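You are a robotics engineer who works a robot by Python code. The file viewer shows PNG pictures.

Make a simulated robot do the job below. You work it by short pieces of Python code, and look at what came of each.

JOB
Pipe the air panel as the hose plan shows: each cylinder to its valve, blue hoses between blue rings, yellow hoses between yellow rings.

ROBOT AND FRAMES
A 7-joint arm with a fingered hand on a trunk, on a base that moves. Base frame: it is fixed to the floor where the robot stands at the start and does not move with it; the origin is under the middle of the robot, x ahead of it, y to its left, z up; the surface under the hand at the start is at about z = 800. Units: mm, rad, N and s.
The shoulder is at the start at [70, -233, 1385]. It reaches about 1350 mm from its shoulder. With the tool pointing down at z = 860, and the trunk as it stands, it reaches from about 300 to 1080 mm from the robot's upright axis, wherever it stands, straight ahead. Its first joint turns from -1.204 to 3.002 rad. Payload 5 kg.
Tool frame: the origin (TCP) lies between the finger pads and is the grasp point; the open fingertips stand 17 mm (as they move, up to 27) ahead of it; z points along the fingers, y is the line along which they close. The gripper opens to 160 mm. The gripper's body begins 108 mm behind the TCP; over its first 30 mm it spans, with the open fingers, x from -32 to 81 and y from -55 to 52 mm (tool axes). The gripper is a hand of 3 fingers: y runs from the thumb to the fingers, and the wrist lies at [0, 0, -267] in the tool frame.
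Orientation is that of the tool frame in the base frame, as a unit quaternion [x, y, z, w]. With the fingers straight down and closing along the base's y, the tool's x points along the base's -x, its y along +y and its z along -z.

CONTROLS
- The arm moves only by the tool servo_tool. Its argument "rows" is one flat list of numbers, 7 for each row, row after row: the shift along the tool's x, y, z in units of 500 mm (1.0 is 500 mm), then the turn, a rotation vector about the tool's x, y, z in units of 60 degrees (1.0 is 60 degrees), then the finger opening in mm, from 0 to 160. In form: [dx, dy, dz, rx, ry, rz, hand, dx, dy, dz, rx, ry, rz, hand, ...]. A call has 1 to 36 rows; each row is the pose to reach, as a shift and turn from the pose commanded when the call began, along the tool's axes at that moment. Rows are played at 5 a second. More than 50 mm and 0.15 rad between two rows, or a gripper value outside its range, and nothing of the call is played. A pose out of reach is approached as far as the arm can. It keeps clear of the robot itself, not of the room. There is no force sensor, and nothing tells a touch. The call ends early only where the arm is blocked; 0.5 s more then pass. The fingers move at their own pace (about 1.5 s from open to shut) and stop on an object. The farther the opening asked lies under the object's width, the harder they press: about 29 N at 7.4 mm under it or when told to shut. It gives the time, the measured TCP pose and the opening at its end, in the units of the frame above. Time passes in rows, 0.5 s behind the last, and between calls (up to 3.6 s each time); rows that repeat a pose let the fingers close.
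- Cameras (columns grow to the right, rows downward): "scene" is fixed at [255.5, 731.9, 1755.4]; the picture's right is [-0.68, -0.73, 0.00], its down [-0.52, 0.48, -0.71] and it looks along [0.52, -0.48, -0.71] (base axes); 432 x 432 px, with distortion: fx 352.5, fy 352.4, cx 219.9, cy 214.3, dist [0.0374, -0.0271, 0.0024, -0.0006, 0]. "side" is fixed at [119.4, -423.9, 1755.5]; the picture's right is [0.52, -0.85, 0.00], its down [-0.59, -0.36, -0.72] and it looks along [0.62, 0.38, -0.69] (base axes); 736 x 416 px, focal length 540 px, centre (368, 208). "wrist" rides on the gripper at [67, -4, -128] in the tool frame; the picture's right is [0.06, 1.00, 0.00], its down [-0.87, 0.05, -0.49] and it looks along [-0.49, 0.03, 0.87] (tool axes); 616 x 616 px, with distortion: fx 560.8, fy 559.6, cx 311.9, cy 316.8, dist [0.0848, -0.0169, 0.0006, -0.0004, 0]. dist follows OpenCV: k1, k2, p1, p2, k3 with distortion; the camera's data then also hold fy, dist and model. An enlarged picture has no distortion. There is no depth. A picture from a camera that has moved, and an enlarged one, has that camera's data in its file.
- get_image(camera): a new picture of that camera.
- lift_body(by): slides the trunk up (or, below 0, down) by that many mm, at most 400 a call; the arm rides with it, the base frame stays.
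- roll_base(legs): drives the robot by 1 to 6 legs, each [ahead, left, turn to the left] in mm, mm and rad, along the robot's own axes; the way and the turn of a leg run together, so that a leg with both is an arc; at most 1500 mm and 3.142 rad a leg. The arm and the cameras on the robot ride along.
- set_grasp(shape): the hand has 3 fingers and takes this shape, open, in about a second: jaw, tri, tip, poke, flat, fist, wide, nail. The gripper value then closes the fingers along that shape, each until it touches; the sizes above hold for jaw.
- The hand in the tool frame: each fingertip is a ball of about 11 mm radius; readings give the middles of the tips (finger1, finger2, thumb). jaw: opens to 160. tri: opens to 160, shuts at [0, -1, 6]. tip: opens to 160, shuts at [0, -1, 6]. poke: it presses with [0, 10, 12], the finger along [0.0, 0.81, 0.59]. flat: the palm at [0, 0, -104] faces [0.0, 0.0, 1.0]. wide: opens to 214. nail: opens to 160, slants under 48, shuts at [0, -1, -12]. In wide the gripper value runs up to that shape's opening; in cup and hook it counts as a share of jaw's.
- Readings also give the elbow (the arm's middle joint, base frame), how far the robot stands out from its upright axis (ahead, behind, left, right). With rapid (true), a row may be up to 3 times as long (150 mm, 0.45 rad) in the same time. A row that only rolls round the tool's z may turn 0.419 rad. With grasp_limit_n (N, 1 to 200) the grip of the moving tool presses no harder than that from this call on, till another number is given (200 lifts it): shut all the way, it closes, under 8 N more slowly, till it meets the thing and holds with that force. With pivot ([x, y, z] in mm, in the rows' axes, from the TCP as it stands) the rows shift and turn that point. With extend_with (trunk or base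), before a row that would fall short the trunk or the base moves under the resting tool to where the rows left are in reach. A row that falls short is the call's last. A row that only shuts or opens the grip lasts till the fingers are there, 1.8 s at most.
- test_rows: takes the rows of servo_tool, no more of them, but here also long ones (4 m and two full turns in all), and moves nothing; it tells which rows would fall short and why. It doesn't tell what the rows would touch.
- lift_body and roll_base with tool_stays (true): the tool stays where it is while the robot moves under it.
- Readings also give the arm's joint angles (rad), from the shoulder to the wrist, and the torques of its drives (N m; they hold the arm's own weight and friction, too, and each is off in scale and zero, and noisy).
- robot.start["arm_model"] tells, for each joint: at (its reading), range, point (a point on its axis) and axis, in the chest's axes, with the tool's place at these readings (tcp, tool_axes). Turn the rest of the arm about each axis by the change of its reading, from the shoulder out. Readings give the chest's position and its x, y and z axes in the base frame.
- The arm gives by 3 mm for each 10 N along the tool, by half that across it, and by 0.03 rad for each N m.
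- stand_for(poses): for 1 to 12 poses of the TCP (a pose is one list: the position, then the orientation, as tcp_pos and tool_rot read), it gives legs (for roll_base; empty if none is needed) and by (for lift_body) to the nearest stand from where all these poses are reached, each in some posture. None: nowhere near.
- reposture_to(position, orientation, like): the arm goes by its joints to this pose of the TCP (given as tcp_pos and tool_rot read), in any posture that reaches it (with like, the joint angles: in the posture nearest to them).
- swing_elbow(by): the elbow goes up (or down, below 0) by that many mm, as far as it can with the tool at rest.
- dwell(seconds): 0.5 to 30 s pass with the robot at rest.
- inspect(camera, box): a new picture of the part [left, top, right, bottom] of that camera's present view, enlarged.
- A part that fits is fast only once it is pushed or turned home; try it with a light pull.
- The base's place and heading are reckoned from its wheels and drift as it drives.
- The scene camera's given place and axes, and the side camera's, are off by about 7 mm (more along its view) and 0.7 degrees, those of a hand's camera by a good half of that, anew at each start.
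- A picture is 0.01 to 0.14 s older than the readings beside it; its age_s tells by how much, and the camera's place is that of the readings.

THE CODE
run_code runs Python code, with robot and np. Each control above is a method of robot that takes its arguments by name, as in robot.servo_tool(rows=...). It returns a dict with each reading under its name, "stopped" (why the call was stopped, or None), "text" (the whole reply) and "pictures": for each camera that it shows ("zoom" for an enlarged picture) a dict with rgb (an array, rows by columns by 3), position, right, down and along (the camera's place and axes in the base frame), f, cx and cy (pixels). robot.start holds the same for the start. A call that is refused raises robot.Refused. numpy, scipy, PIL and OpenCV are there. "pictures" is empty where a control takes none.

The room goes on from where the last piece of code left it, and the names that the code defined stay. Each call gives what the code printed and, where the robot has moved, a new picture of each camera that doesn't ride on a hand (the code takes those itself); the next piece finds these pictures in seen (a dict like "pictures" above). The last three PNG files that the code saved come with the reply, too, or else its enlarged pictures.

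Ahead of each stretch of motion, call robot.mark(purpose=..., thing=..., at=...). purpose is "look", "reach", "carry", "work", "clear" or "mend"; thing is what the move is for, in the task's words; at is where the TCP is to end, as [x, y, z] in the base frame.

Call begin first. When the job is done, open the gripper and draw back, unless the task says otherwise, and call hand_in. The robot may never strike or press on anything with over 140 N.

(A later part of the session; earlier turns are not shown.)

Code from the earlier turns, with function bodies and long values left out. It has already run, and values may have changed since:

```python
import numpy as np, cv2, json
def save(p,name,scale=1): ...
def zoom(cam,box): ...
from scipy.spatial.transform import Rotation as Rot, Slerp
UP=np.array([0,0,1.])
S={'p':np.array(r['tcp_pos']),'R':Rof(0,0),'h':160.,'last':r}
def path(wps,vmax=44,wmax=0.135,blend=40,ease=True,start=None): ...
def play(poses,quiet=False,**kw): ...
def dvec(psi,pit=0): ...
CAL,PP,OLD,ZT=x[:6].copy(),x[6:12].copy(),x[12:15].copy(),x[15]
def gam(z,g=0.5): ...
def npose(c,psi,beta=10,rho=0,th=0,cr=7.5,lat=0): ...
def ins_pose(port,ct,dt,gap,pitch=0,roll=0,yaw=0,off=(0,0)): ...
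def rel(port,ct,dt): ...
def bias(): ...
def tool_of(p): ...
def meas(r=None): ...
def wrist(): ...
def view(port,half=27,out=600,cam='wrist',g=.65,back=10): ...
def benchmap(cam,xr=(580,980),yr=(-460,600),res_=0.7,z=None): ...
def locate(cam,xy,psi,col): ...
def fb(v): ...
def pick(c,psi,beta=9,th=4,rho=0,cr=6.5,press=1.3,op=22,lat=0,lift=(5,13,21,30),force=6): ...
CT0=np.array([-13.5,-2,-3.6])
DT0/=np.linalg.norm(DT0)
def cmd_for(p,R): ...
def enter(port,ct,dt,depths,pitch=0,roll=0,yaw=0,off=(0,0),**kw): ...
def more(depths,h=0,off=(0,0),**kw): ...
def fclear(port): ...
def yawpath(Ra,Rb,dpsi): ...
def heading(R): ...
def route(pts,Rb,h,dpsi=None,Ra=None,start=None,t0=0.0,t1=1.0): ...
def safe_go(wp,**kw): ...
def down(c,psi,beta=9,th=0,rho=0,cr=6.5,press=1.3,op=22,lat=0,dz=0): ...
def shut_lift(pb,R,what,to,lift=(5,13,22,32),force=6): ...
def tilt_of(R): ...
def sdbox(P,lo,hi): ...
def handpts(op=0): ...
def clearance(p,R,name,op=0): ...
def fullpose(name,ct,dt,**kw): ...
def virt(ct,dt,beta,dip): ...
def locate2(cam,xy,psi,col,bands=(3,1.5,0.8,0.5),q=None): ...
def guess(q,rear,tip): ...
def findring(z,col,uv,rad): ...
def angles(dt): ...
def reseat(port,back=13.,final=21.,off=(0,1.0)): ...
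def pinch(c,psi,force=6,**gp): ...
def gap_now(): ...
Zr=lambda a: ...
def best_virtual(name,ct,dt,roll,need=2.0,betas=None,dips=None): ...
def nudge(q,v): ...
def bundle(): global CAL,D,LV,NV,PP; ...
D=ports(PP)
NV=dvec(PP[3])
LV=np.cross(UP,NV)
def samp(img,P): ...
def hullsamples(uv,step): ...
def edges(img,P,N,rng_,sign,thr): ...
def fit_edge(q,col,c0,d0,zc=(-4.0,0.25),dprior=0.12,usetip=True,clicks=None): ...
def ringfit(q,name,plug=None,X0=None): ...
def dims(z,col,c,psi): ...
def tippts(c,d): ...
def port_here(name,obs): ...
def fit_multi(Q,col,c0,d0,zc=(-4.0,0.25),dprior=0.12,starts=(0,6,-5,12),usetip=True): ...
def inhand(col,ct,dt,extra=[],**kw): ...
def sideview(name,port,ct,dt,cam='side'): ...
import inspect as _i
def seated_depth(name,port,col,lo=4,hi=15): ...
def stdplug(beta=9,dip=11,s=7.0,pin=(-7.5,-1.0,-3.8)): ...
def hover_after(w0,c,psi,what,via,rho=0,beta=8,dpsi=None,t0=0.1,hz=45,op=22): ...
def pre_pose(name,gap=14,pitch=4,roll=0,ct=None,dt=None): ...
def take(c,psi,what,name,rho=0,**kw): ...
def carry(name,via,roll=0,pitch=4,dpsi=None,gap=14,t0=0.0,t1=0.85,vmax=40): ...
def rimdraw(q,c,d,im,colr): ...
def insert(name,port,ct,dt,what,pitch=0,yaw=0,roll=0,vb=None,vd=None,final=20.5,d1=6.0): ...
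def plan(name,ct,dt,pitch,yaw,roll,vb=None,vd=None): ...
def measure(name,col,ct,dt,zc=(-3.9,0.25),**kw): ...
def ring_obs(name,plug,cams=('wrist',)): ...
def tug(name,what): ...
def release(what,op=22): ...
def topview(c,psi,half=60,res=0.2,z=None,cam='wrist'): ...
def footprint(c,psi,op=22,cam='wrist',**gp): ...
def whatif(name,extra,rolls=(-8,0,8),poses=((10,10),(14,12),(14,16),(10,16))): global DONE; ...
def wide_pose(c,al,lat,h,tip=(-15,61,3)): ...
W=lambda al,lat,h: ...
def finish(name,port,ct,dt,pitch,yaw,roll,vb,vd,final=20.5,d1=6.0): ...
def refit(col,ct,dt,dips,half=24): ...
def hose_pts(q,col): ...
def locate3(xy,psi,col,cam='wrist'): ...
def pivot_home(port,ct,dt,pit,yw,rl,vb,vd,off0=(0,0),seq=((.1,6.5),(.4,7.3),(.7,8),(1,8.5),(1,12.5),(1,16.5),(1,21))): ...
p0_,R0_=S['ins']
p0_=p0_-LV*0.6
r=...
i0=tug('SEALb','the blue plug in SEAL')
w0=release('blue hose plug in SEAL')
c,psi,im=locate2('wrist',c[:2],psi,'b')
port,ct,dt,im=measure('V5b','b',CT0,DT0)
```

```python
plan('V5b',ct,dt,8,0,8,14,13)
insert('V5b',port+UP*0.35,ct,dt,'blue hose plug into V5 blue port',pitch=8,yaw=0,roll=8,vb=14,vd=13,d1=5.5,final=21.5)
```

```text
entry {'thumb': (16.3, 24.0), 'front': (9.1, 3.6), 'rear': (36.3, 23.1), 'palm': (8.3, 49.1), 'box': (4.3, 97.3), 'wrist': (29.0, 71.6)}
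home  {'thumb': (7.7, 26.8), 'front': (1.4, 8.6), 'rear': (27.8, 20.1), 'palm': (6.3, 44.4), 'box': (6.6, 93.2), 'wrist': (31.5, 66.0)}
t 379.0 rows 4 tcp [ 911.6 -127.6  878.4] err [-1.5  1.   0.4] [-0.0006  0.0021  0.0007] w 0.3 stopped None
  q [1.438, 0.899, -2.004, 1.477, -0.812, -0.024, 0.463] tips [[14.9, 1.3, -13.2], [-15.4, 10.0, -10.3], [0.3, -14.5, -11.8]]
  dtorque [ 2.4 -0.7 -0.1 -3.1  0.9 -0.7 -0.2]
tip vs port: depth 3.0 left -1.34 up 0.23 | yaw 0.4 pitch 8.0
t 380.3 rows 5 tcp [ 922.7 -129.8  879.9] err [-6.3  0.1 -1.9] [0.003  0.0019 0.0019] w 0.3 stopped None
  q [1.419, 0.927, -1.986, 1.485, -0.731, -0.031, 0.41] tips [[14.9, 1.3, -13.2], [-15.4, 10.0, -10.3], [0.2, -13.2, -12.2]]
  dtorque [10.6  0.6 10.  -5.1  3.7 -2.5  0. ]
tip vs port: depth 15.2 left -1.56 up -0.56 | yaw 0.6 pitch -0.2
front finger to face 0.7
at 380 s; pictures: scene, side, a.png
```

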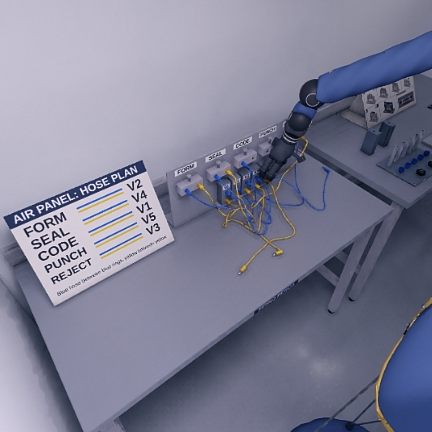

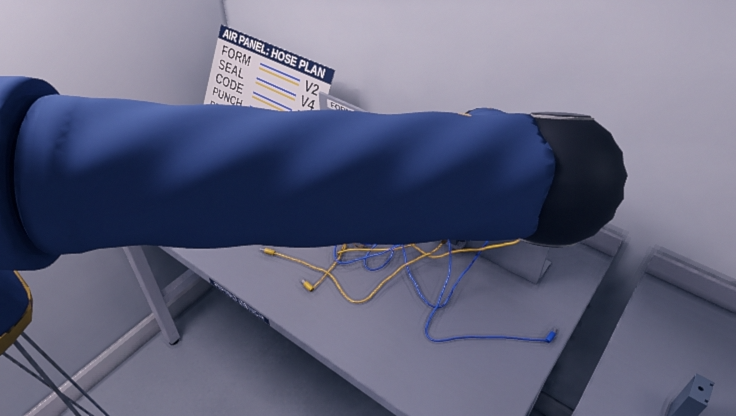

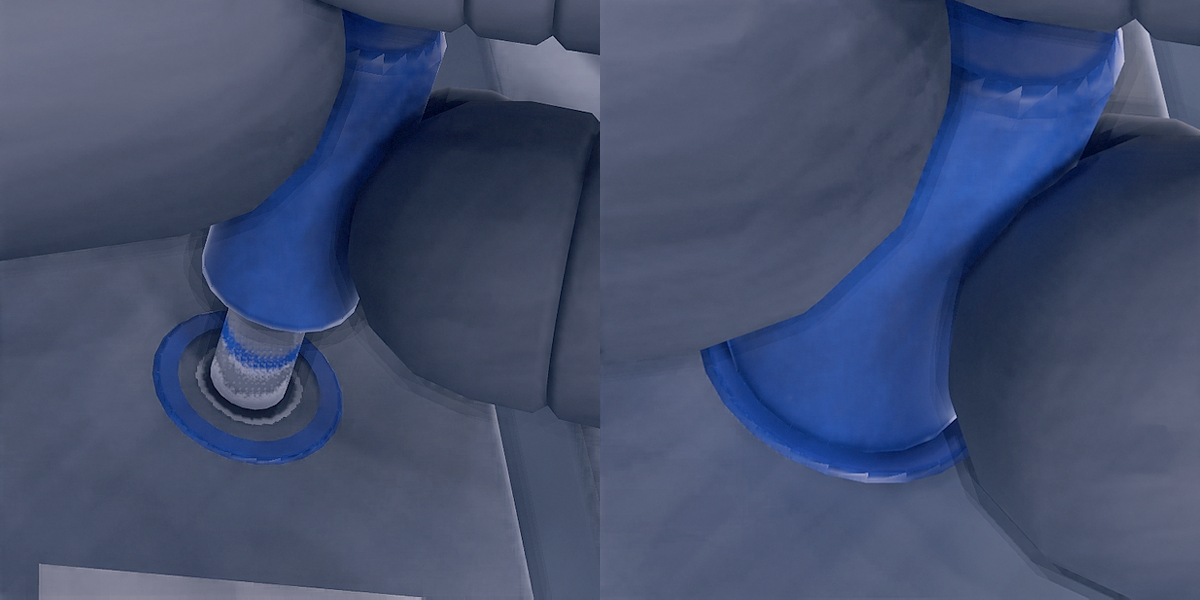

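```python
i0=tug('V5b','the blue plug in V5')
save(benchmap('side',xr=(660,920),yr=(-470,-120),res_=0.4),'b.png')
c,psi,im=locate2('side',(840,-412),-5,'b');save(np.hstack([i0,cv2.resize(im,(600,600))]),'a.png')
```

```text
dtorque [ 0.7  1.7 -1.9  2.1 -0.6  1.3 -0.1]
side plug [ 839.2 -418.4  806.2] psi -9.6 med res mm 0.07 124
at 381 s; pictures: scene, side, b.png, a.png
```

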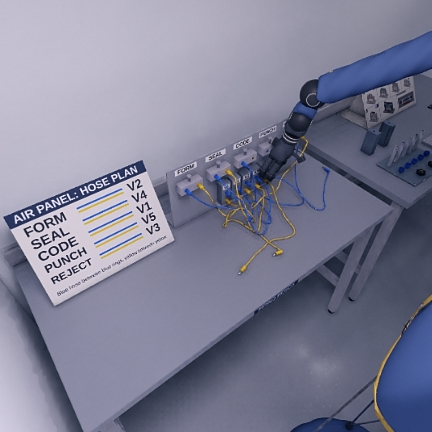

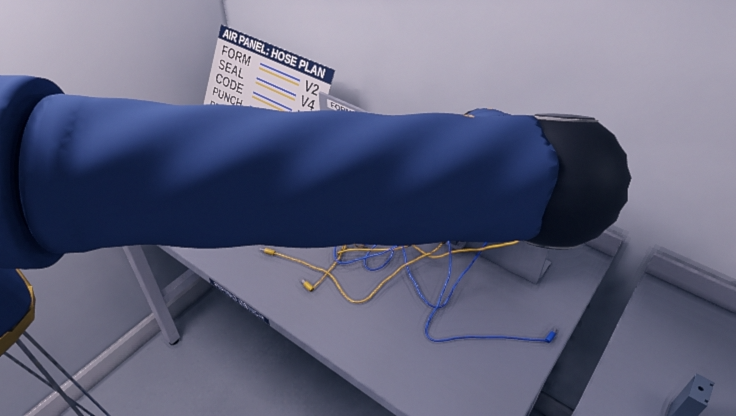

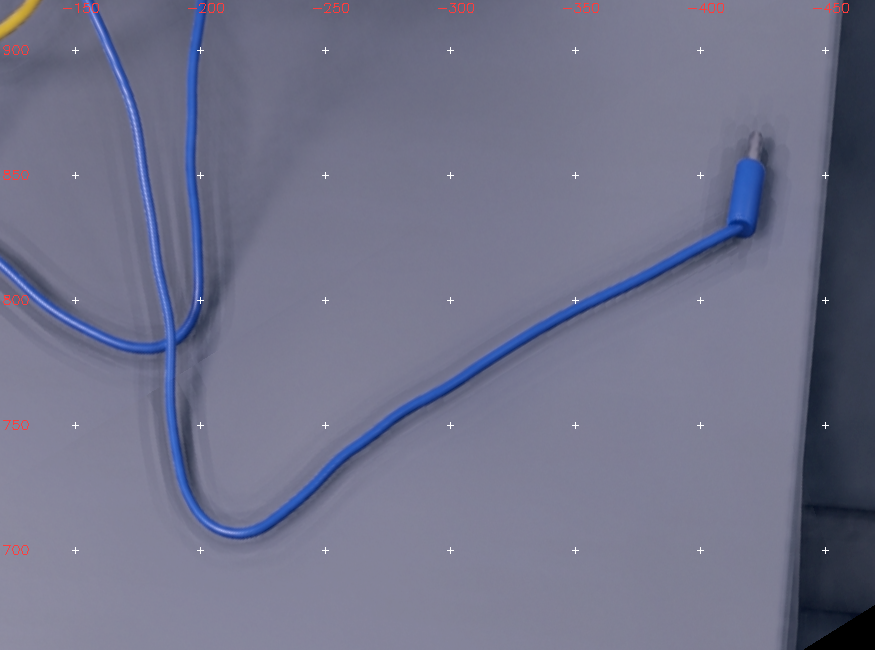

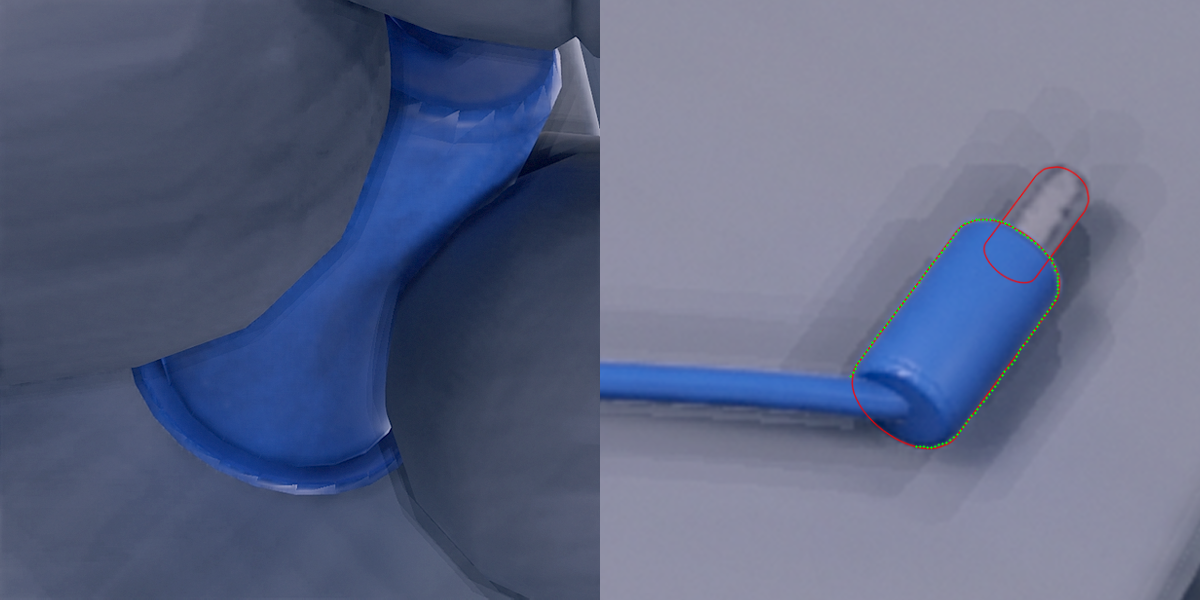

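```python
w0=release('blue hose plug in V5')
l_=np.cross(UP,dvec(np.radians(psi)))
hover_after(w0,c+l_*8,psi,'blue hose for PUNCH-V5, second plug',[(845,-150,985),(790,-290,1000),(805,-395,915)],rho=0,op=22)
print(S['h'])
c,psi,im=locate2('wrist',c[:2],psi,'b');save(np.hstack([cv2.resize(im,(600,600)),footprint(c,psi,rho=0,cr=7.5,op=46,lat=11,beta=3),footprint(c,psi,rho=0,cr=7.5,op=14,beta=10)]),'a.png')
```

```text
every row is in reach
fingertips at the last pose, as now bent (base frame): [[812.0, -386.0, 856.0], [842.0, -386.0, 857.0], [826.0, -431.0, 858.0]]
t 385.7 rows 13 tcp [ 827.  -408.8  843.3] err [-0.7 -0.9 -1.2] [ 0.0039 -0.0023  0.0042] w 23.0 stopped None
  q [1.438, 1.066, -2.096, 1.253, -0.883, 0.101, 0.279] tips [[15.4, 22.1, -13.5], [-15.0, 21.7, -11.6], [0.6, -23.0, -13.2]]
22.0
numpy/_core/fromnumeric.py:3860: RuntimeWarning: Mean of empty slice.
  return _methods._mean(a, axis=axis, dtype=dtype,
numpy/_core/_methods.py:144: RuntimeWarning: invalid value encountered in scalar divide
  ret = ret.dtype.type(ret / rcount)
wrist plug [ 839.2 -418.4  806.2] psi -9.6 med res mm nan 0
at 388 s; pictures: scene, side, a.png
```

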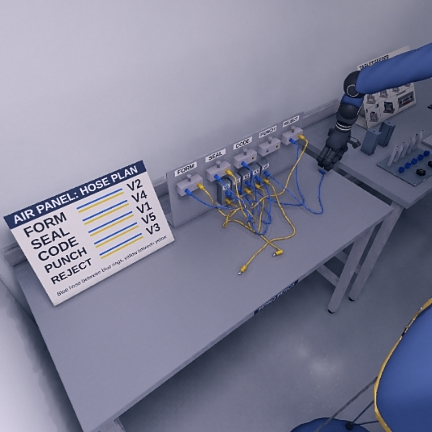

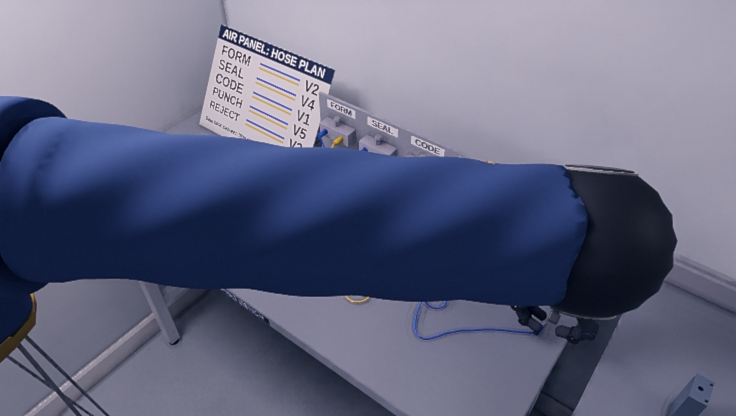

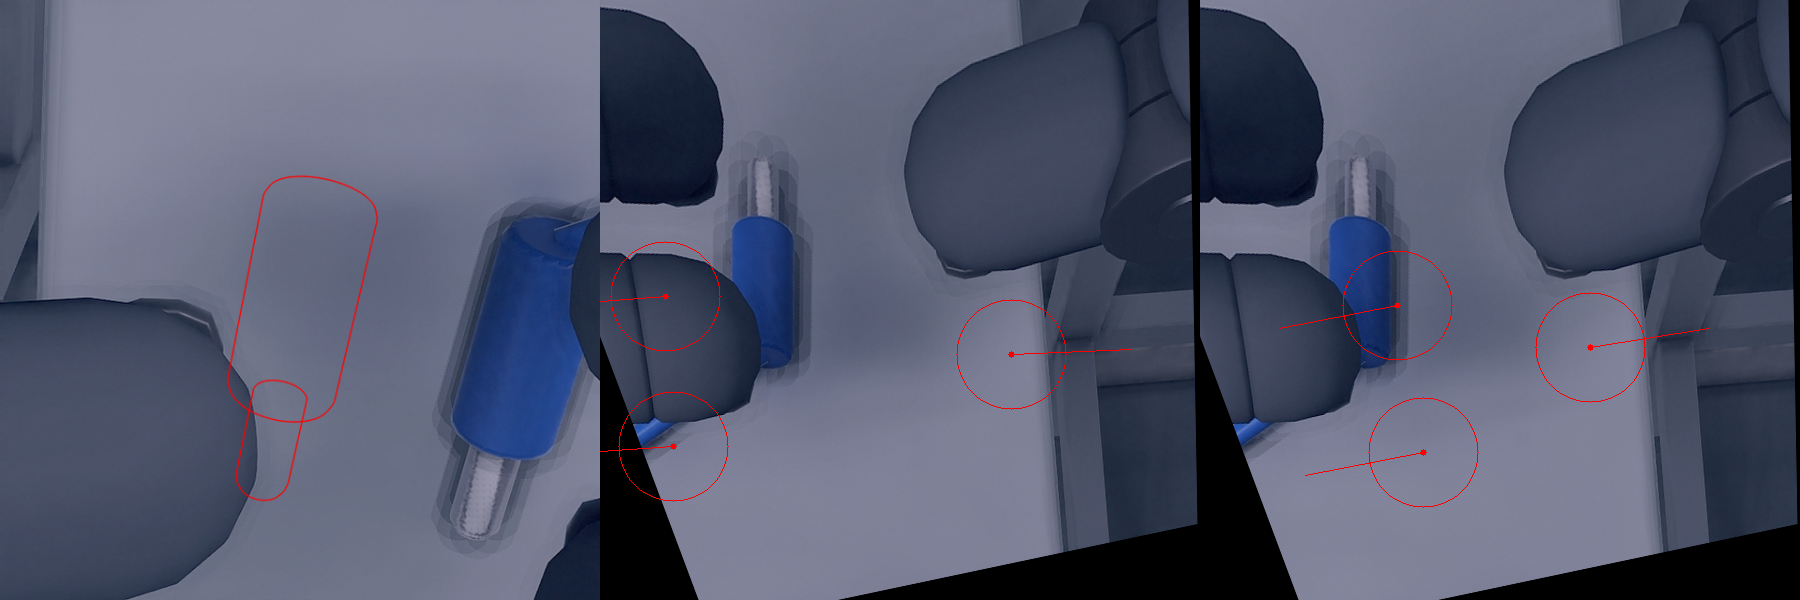

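```python
c=c+l_*27.3
c,psi,im=locate3(c[:2],psi,'b')
save(np.hstack([cv2.resize(im,(600,600)),footprint(c,psi,cam='side',rho=0,cr=7.5,op=46,lat=12,beta=3),footprint(c,psi,cam='scene',rho=0,cr=7.5,op=46,lat=12,beta=3)]),'a.png')
save(benchmap('side',xr=(660,920),yr=(-470,-120),res_=0.4),'b.png')
```

```text
wrist plug [ 843.5 -390.2  806.2] psi -10.3 144
at 389 s; pictures: a.png, b.png
```

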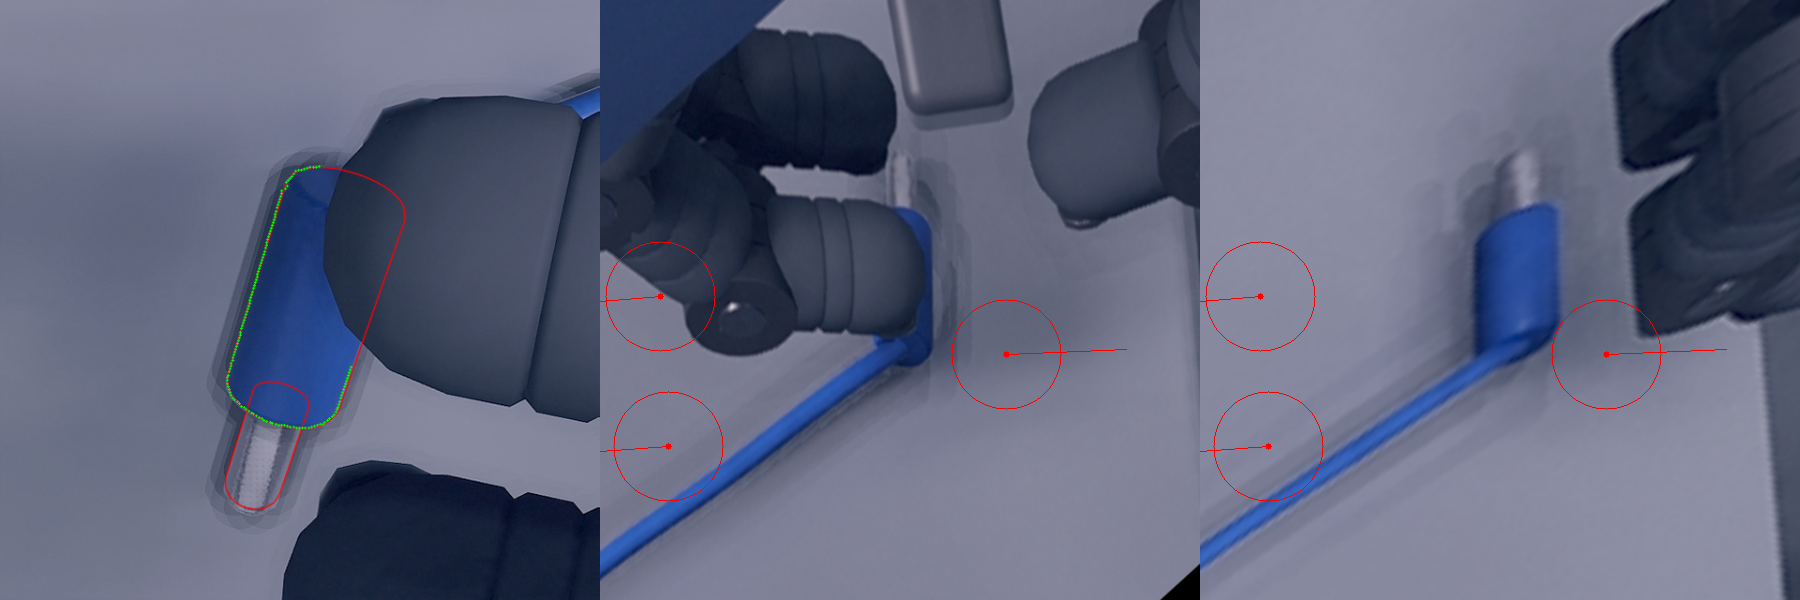

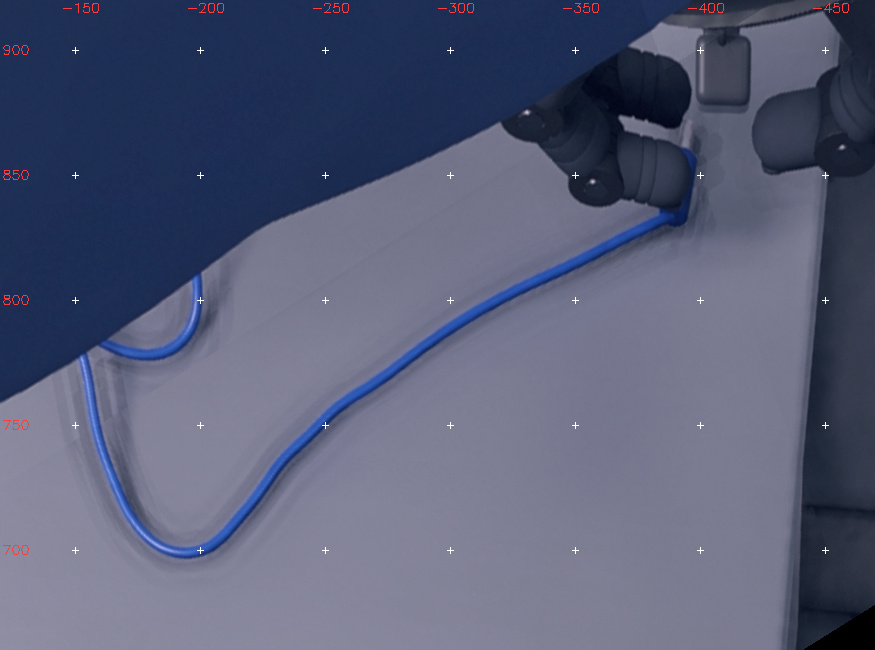

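```python
bp=S['p']-meas()[0];bp[2]=0
def low_pose(c,psi,op,h=0.6,**gp):
    g={**dict(beta=8,th=3,rho=0,cr=7),**gp};p,R=npose(c,psi,**g);p=p+bp
    low=max((R@np.array(v))[2]*-1 for v in ([22,op/2+.5,0],[-22,op/2+.5,0],[7,-op/2-3.5,0],[-7,-op/2-3.5,0]));p[2]=ZT-0.8+low+h
    return p,R
pa,Ra=low_pose(c,psi,46,beta=3,cr=10.5,lat=12);pb_,Rb_=low_pose(c,psi,14,beta=10,cr=7.5,lat=0)
sl=Slerp([0,1],Rot.from_matrix([Ra,Rb_]))
ps=path([(pa+UP*26,Ra,46),(pa,Ra,46)],vmax=16,blend=8)
ps+=[(pa+(pb_-pa)*t,sl(t).as_matrix(),46+(14-46)*t) for t in (.2,.45,.7,.9,1)]
robot.mark(purpose='reach',thing='blue hose for PUNCH-V5, second plug',at=pb_.round().tolist())
play(ps,grasp_limit_n=6)
c,psi,im=locate3(c[:2],psi,'b');save(np.hstack([cv2.resize(im,(616,616)),gam(wrist(),.7)]),'a.png')
pm,Rm=meas();print('in tool',(Rm.T@(c-pm)).round(1),np.round(angles(Rm.T@dvec(np.radians(psi))),1))
```

```text
t 391.8 rows 11 tcp [ 832.9 -389.1  801. ] err [ 0.1 -0.8 -0.2] [ 0.0032 -0.0045 -0.0014] w 17.5 stopped None
  q [1.37, 1.011, -2.094, 1.21, -0.826, 0.098, 0.29] tips [[14.7, 18.5, -11.5], [-14.8, 17.6, -11.9], [0.8, -21.1, -14.3]]
wrist plug [ 844.1 -392.7  806.2] psi -0.0 145
in tool [-13.1  -5.   -4.1] [-0.5  3.1]
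at 392 s; pictures: scene, side, a.png
```

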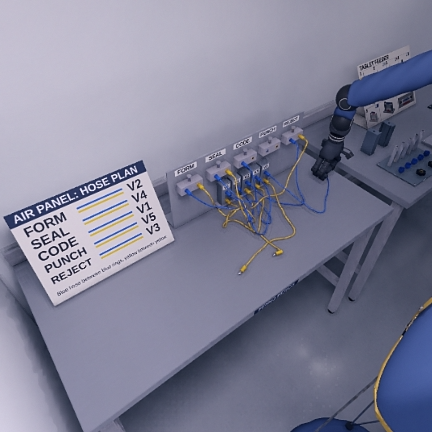

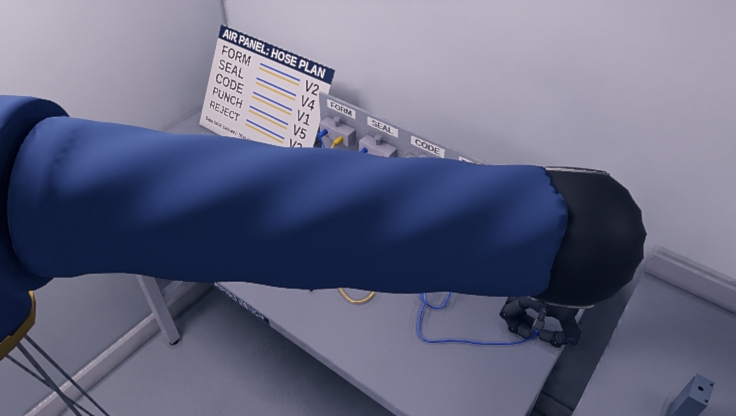

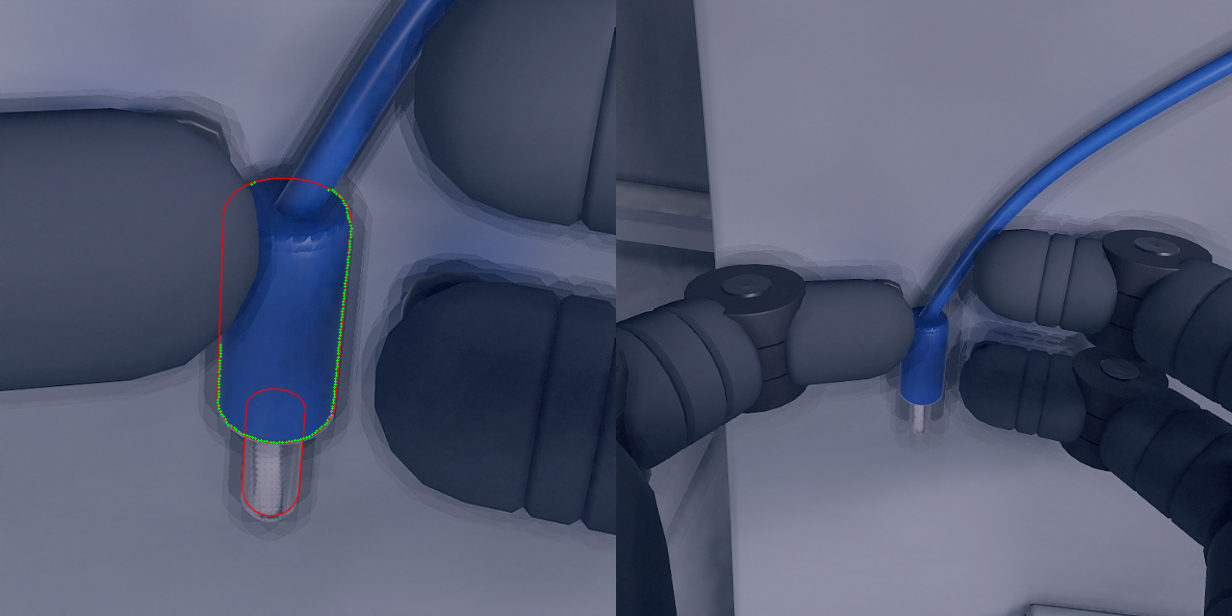

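```python
R=S['R'];pb=S['p']+R@np.array([-2.0,-3.5,0]);pb[2]=S['p'][2]-1.7
play([(pb,R,14),(pb,R,0),(pb,R,0)],grasp_limit_n=6);print('pinch gap %.1f'%gap_now())
assert gap_now()>21
robot.mark(purpose='carry',thing='blue hose plug to PUNCH blue port',at=pre_pose('PUNCHb')[0].round().tolist())
play([(pb+UP*dz,R,0) for dz in (5,13,22,34)],quiet=True);print('gap after lift %.1f'%gap_now())
c2,d2,im,V=inhand('b',CT0,DT0,zc=(-3.9,0.3));save(im,'a.png');print(clearance(*ins_pose(D['PUNCHb'],c2,d2,-15,pitch=3),'PUNCHb'))
```

```text
t 393.6 rows 3 tcp [ 834.6 -392.7  800.4] err [-0.1 -0.9  0.9] [ 0.0032 -0.0045 -0.0014] w 2.3 stopped None
  q [1.367, 1.007, -2.094, 1.196, -0.824, 0.105, 0.284] tips [[14.8, 6.0, -11.1], [-14.2, 13.9, -12.4], [0.7, -15.9, -13.6]]
pinch gap 29.8
gap after lift 27.3
in hand c [-16.33  -1.86  -2.92] beta -0.7 dip 6.2 tip [-41.68  -1.53  -0.18] z@pinch -3.87 inliers [108, 40, 108, 35] dips [np.float64(6.2), np.float64(5.7), np.float64(6.3), np.float64(6.6)]
{'thumb': (15.8, 57.7), 'front': (1.7, 58.8), 'rear': (31.4, 66.6), 'palm': (61.2, 99.0), 'box': (64.6, 99.0), 'wrist': (88.8, 99.0)}
at 395 s; pictures: scene, side, a.png
```

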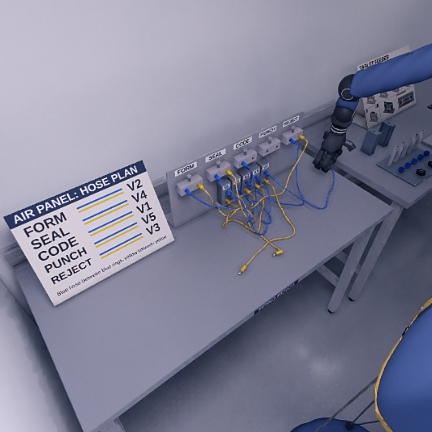

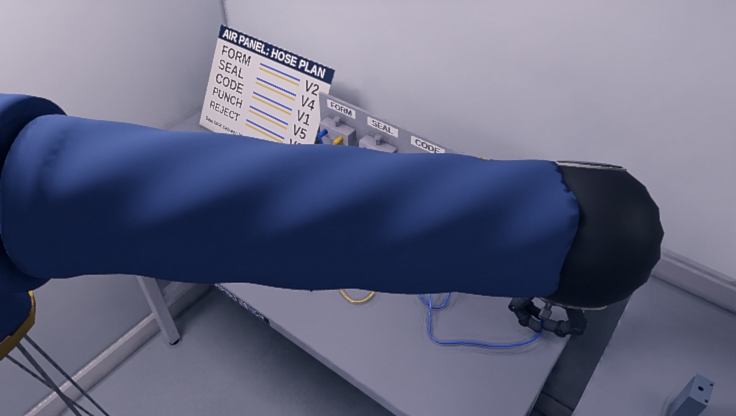

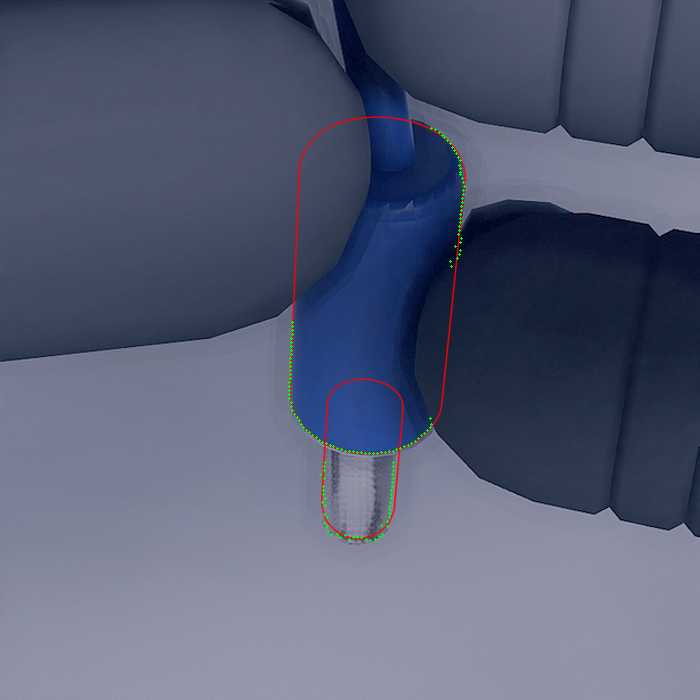

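```python
cm,dm=stdplug(5,6,s=9.5)
p,R=ins_pose(D['PUNCHb'],cm,dm,14,pitch=0,roll=0)
wp=route([(812,-370,905),(795,-295,1000),(800,-175,1025),p-NV*22+UP*5,p],R,0,t1=0.85)
safe_go(wp,vmax=36,blend=40,grasp_limit_n=9);print('gap %.1f'%gap_now())
save(gam(wrist(),.7),'b.png')
port,ct,dt,im=measure('PUNCHb','b',c2,d2,starts=(0,6,12,20));save(im,'a.png')
```

```text
every row is in reach
fingertips at the last pose, as now bent (base frame): [[872.0, -123.0, 992.0], [902.0, -115.0, 995.0], [887.0, -142.0, 995.0]]
t 398.2 rows 14 tcp [ 888.6 -129.2  981.1] err [-0.2 -1.7 -0.3] [0.004  0.0031 0.0001] w 0.2 stopped None
  q [1.546, 0.92, -1.909, 1.609, -1.133, -0.096, 0.686] tips [[15.7, 2.4, -11.6], [-14.8, 11.9, -11.2], [0.5, -12.8, -12.0]]
gap 24.7
in hand c [-16.1   -1.89  -2.52] beta 3.4 dip 8.2 tip [-41.29  -3.39   1.1 ] z@pinch -3.75 inliers [113, 109, 109, 51] dips [np.float64(8.2), np.float64(8.4), np.float64(8.7), np.float64(10.1)]
in hand c [-16.17  -1.85  -2.5 ] beta 3.5 dip 8.7 tip [-41.33  -3.39   1.37] z@pinch -3.83 inliers [105] dips [np.float64(8.7)]
in hand c [-16.12  -1.86  -2.51] beta 3.5 dip 8.3 tip [-41.31  -3.41   1.18] z@pinch -3.78 inliers [105] dips [np.float64(8.3)]
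in hand c [-16.17  -1.85  -2.5 ] beta 3.5 dip 8.8 tip [-41.33  -3.39   1.38] z@pinch -3.84 inliers [106] dips [np.float64(8.8)]
  rings [('PUNCHb', 180, [1.18, -1.03])] rejected [('PUNCHy', 180, np.float64(0.081))]
port shift [-0.66  1.1  -0.47] ct [-16.17  -1.85  -2.5 ] angles [3.5 8.7]
tip vs port: depth -14.9 left -0.55 up -2.05 | yaw 1.3 pitch -3.0
at 398 s; pictures: scene, side, b.png, a.png
```

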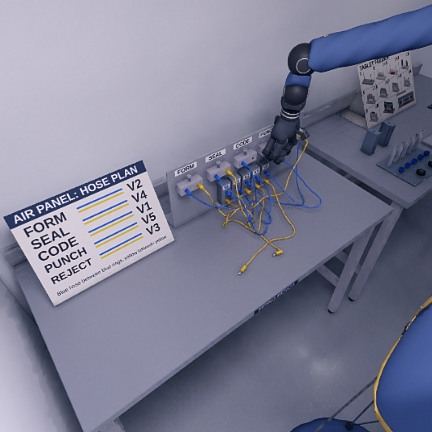

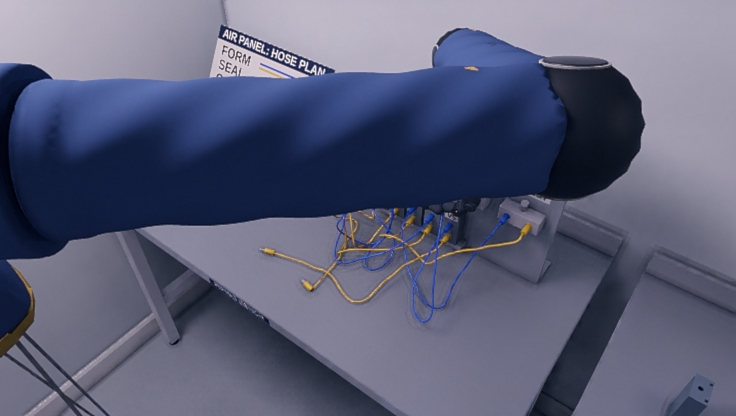

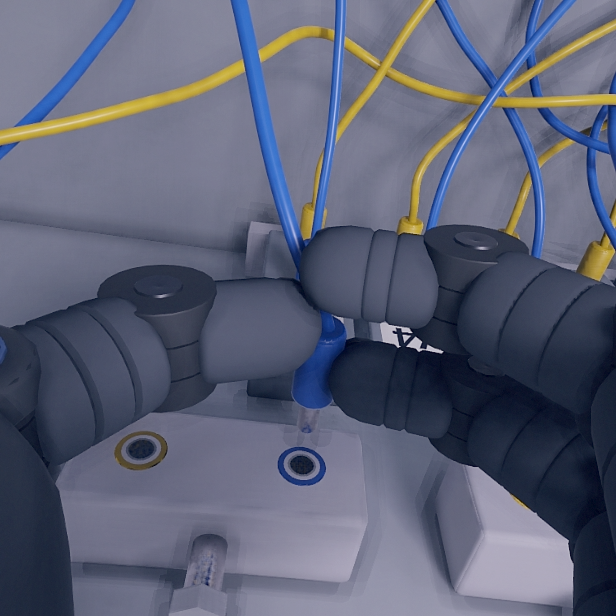

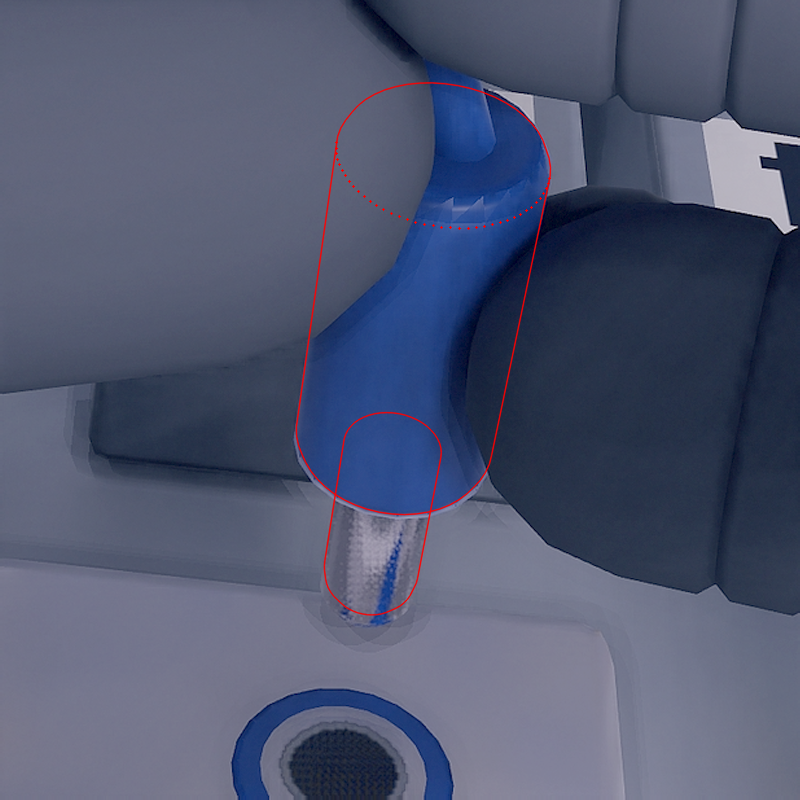

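```python
o=refit('b',ct,dt,(3.5,4.7,6))
```

```text
in hand c [-14.93  -1.87  -3.34] beta 3.6 dip 3.5 tip [-40.33  -3.44  -1.78] z@pinch -3.80 inliers [88] dips [np.float64(3.5)]
tip vs port: depth -16.2 left -0.72 up 0.98 | yaw 1.2 pitch 2.3
in hand c [-15.2   -1.89  -3.13] beta 3.6 dip 4.8 tip [-40.57  -3.47  -1.02] z@pinch -3.77 inliers [98] dips [np.float64(4.8)]
tip vs port: depth -15.9 left -0.72 up 0.25 | yaw 1.2 pitch 1.0
in hand c [-15.55  -1.88  -2.9 ] beta 3.5 dip 6.0 tip [-40.86  -3.45  -0.23] z@pinch -3.76 inliers [108] dips [np.float64(6.0)]
tip vs port: depth -15.6 left -0.67 up -0.50 | yaw 1.3 pitch -0.2
at 398 s; pictures: a.png
```

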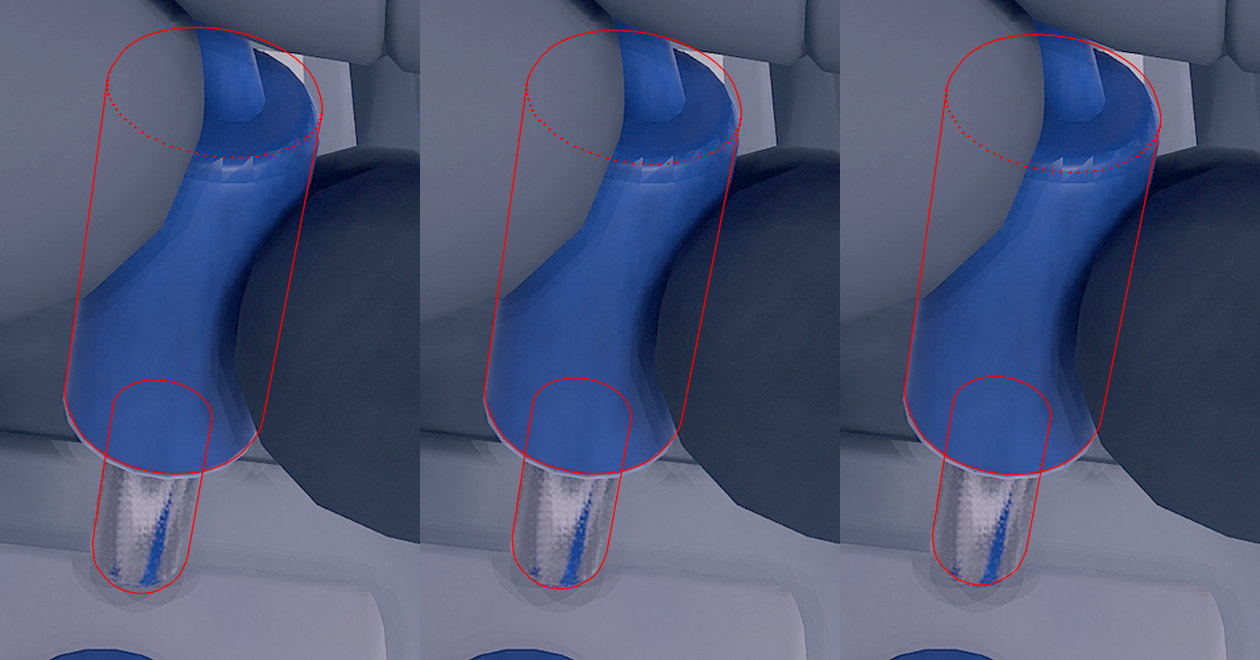

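```python
ct=o[1][0]*0.35+o[2][0]*0.65;dt=o[1][1]*0.35+o[2][1]*0.65;dt/=np.linalg.norm(dt)
pit,yw,rl=0.5,1.2,0
robot.mark(purpose='work',thing='blue hose plug into PUNCH blue port',at=(S['p']+NV*30).round().tolist())
enter(port,ct,dt,(-10,-5,-1,2.5,5.5),pitch=pit,yaw=yw,roll=rl,off=(0.1,0.4));rel(port,ct,dt);save(view(port,half=22),'a.png')
```

```text
t 399.8 rows 5 tcp [ 909.6 -128.   983.4] err [-0.4  0.5  1.5] [ 0.0049 -0.0001  0.001 ] w 0.2 stopped None
  q [1.541, 0.894, -1.902, 1.559, -1.133, -0.087, 0.667] tips [[15.7, 2.4, -11.6], [-14.8, 11.9, -11.2], [-0.3, -13.2, -13.4]]
  dtorque [ 3.2 -0.6  2.9 -1.3  0.6 -0.6  0. ]
tip vs port: depth 5.3 left -0.51 up 1.23 | yaw 1.2 pitch 0.6
at 400 s; pictures: scene, side, a.png
```

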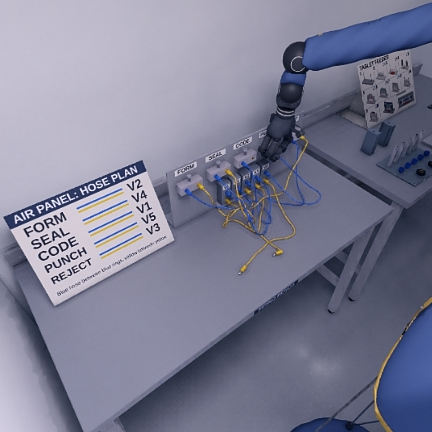

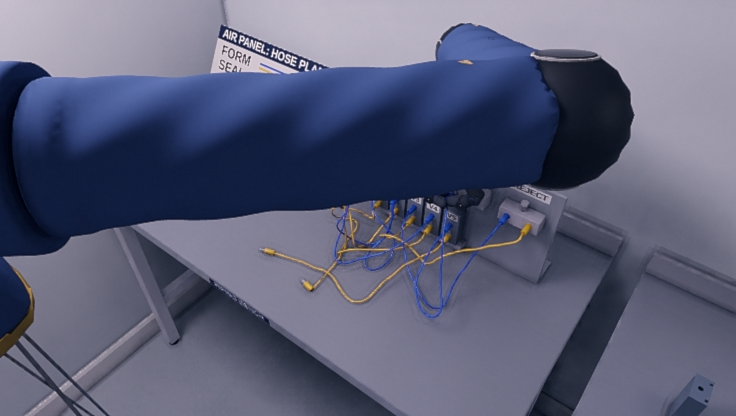

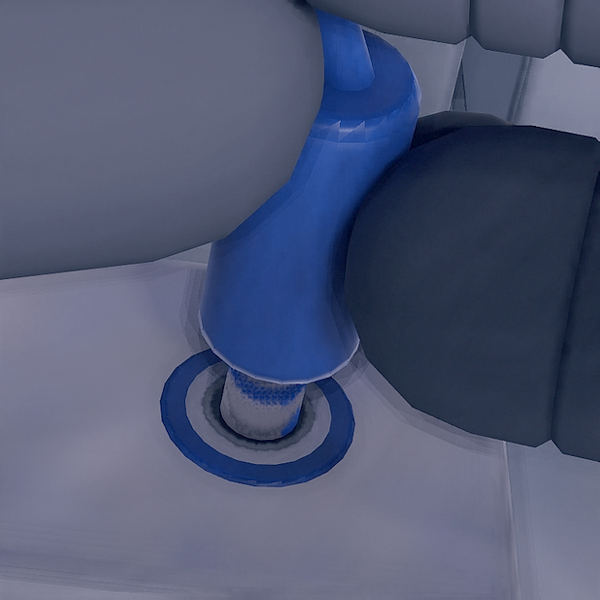

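```python
src=_i.getsource(pivot_home).replace("for t,k in seq]);","for t,k in seq],grasp_limit_n=200);");exec(src)
pivot_home(port,ct,dt,pit,yw,rl,10,9,off0=(0.1,0.4),seq=((.35,7),(.7,8),(1,9),(1,13),(1,17),(1,20.5)))
```

```text
t 401.6 rows 6 tcp [ 919.3 -130.4  981.1] err [-5.8 -0.5 -0.6] [0.0028 0.0053 0.0036] w 0.2 stopped None
  q [1.536, 0.908, -1.902, 1.562, -1.079, -0.112, 0.56] tips [[15.7, 2.4, -11.6], [-14.8, 11.9, -11.2], [-0.1, -11.8, -11.8]]
  dtorque [ 8.3 -2.6 10.3 -4.6  3.4 -2.4  0.1]
tip vs port: depth 16.1 left -1.03 up -0.12 | yaw 0.2 pitch 0.0
front finger to face 2.8
at 402 s; pictures: scene, side, a.png
```

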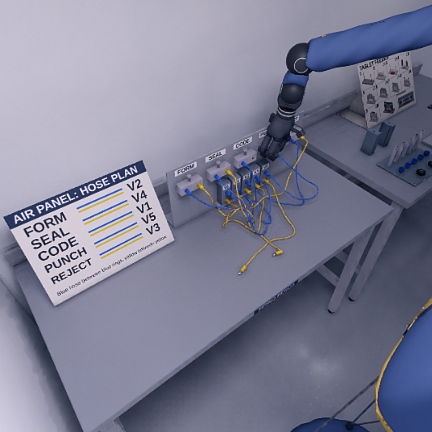

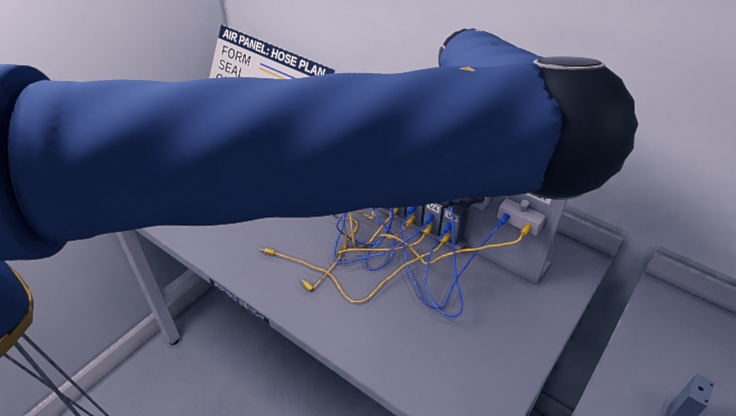

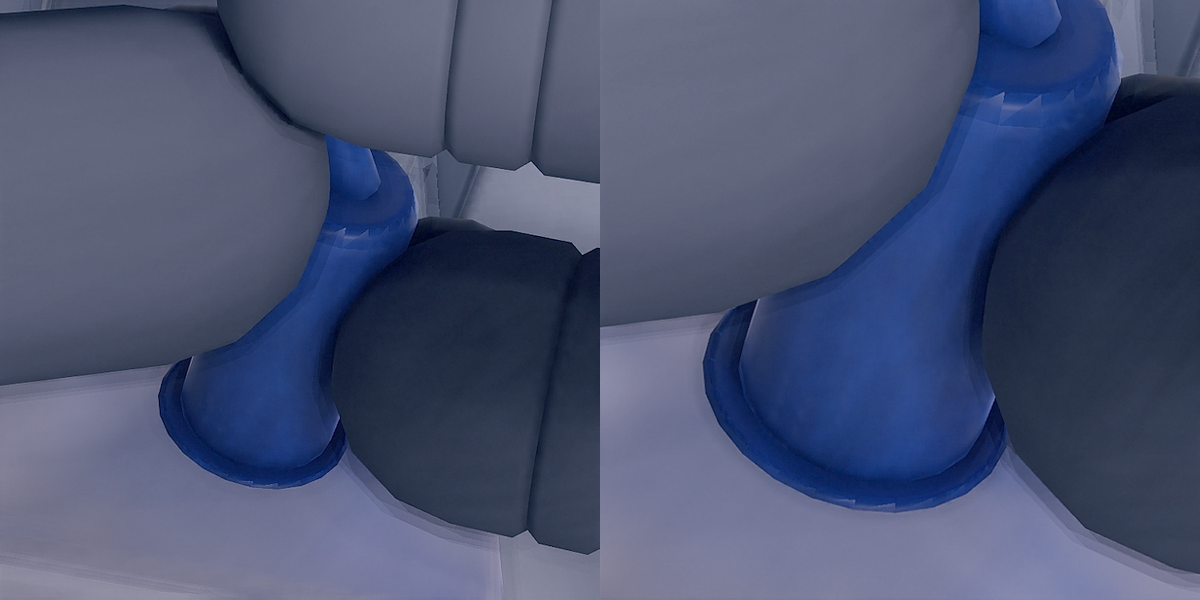

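```python
i0=tug('PUNCHb','the blue plug in PUNCH')
c,psi,_=locate2('scene',(716,210),103,'y');c=c+np.array([1.5,2.5,0])
w0=release('blue hose plug in PUNCH')
hover_after(w0,c,psi,'yellow hose of V5, free plug',[(820,-100,1035),(730,120,950)],rho=0)
c,psi,im=locate2('wrist',c[:2],psi,'y');save(np.hstack([i0,cv2.resize(im,(600,600)),footprint(c,psi,rho=0,cr=6.8)]),'a.png')
save(gam(zoom('side',[290,150,560,340]),.8),'c.png',2)
```

```text
dtorque [ 0.2  0.2 -0.9  2.5 -0.5  1.3 -0.1]
scene plug [715.  213.5 806.2] psi 102.3 med res mm 0.12 146
every row is in reach
fingertips at the last pose, as now bent (base frame): [[703.0, 181.0, 856.0], [694.0, 209.0, 858.0], [740.0, 210.0, 858.0]]
t 407.8 rows 17 tcp [718.7 202.5 845.1] err [-0.2 -0.7  0.6] [ 0.0018 -0.0017 -0.0003] w 23.0 stopped None
  q [1.491, 0.475, -2.169, 1.838, -0.923, -0.209, -0.618] tips [[15.2, 21.5, -11.6], [-15.2, 22.4, -11.3], [0.3, -23.5, -13.5]]
wrist plug [716.9 215.6 806.2] psi 102.1 med res mm 0.17 139
at 408 s; pictures: scene, side, a.png, c.png
```

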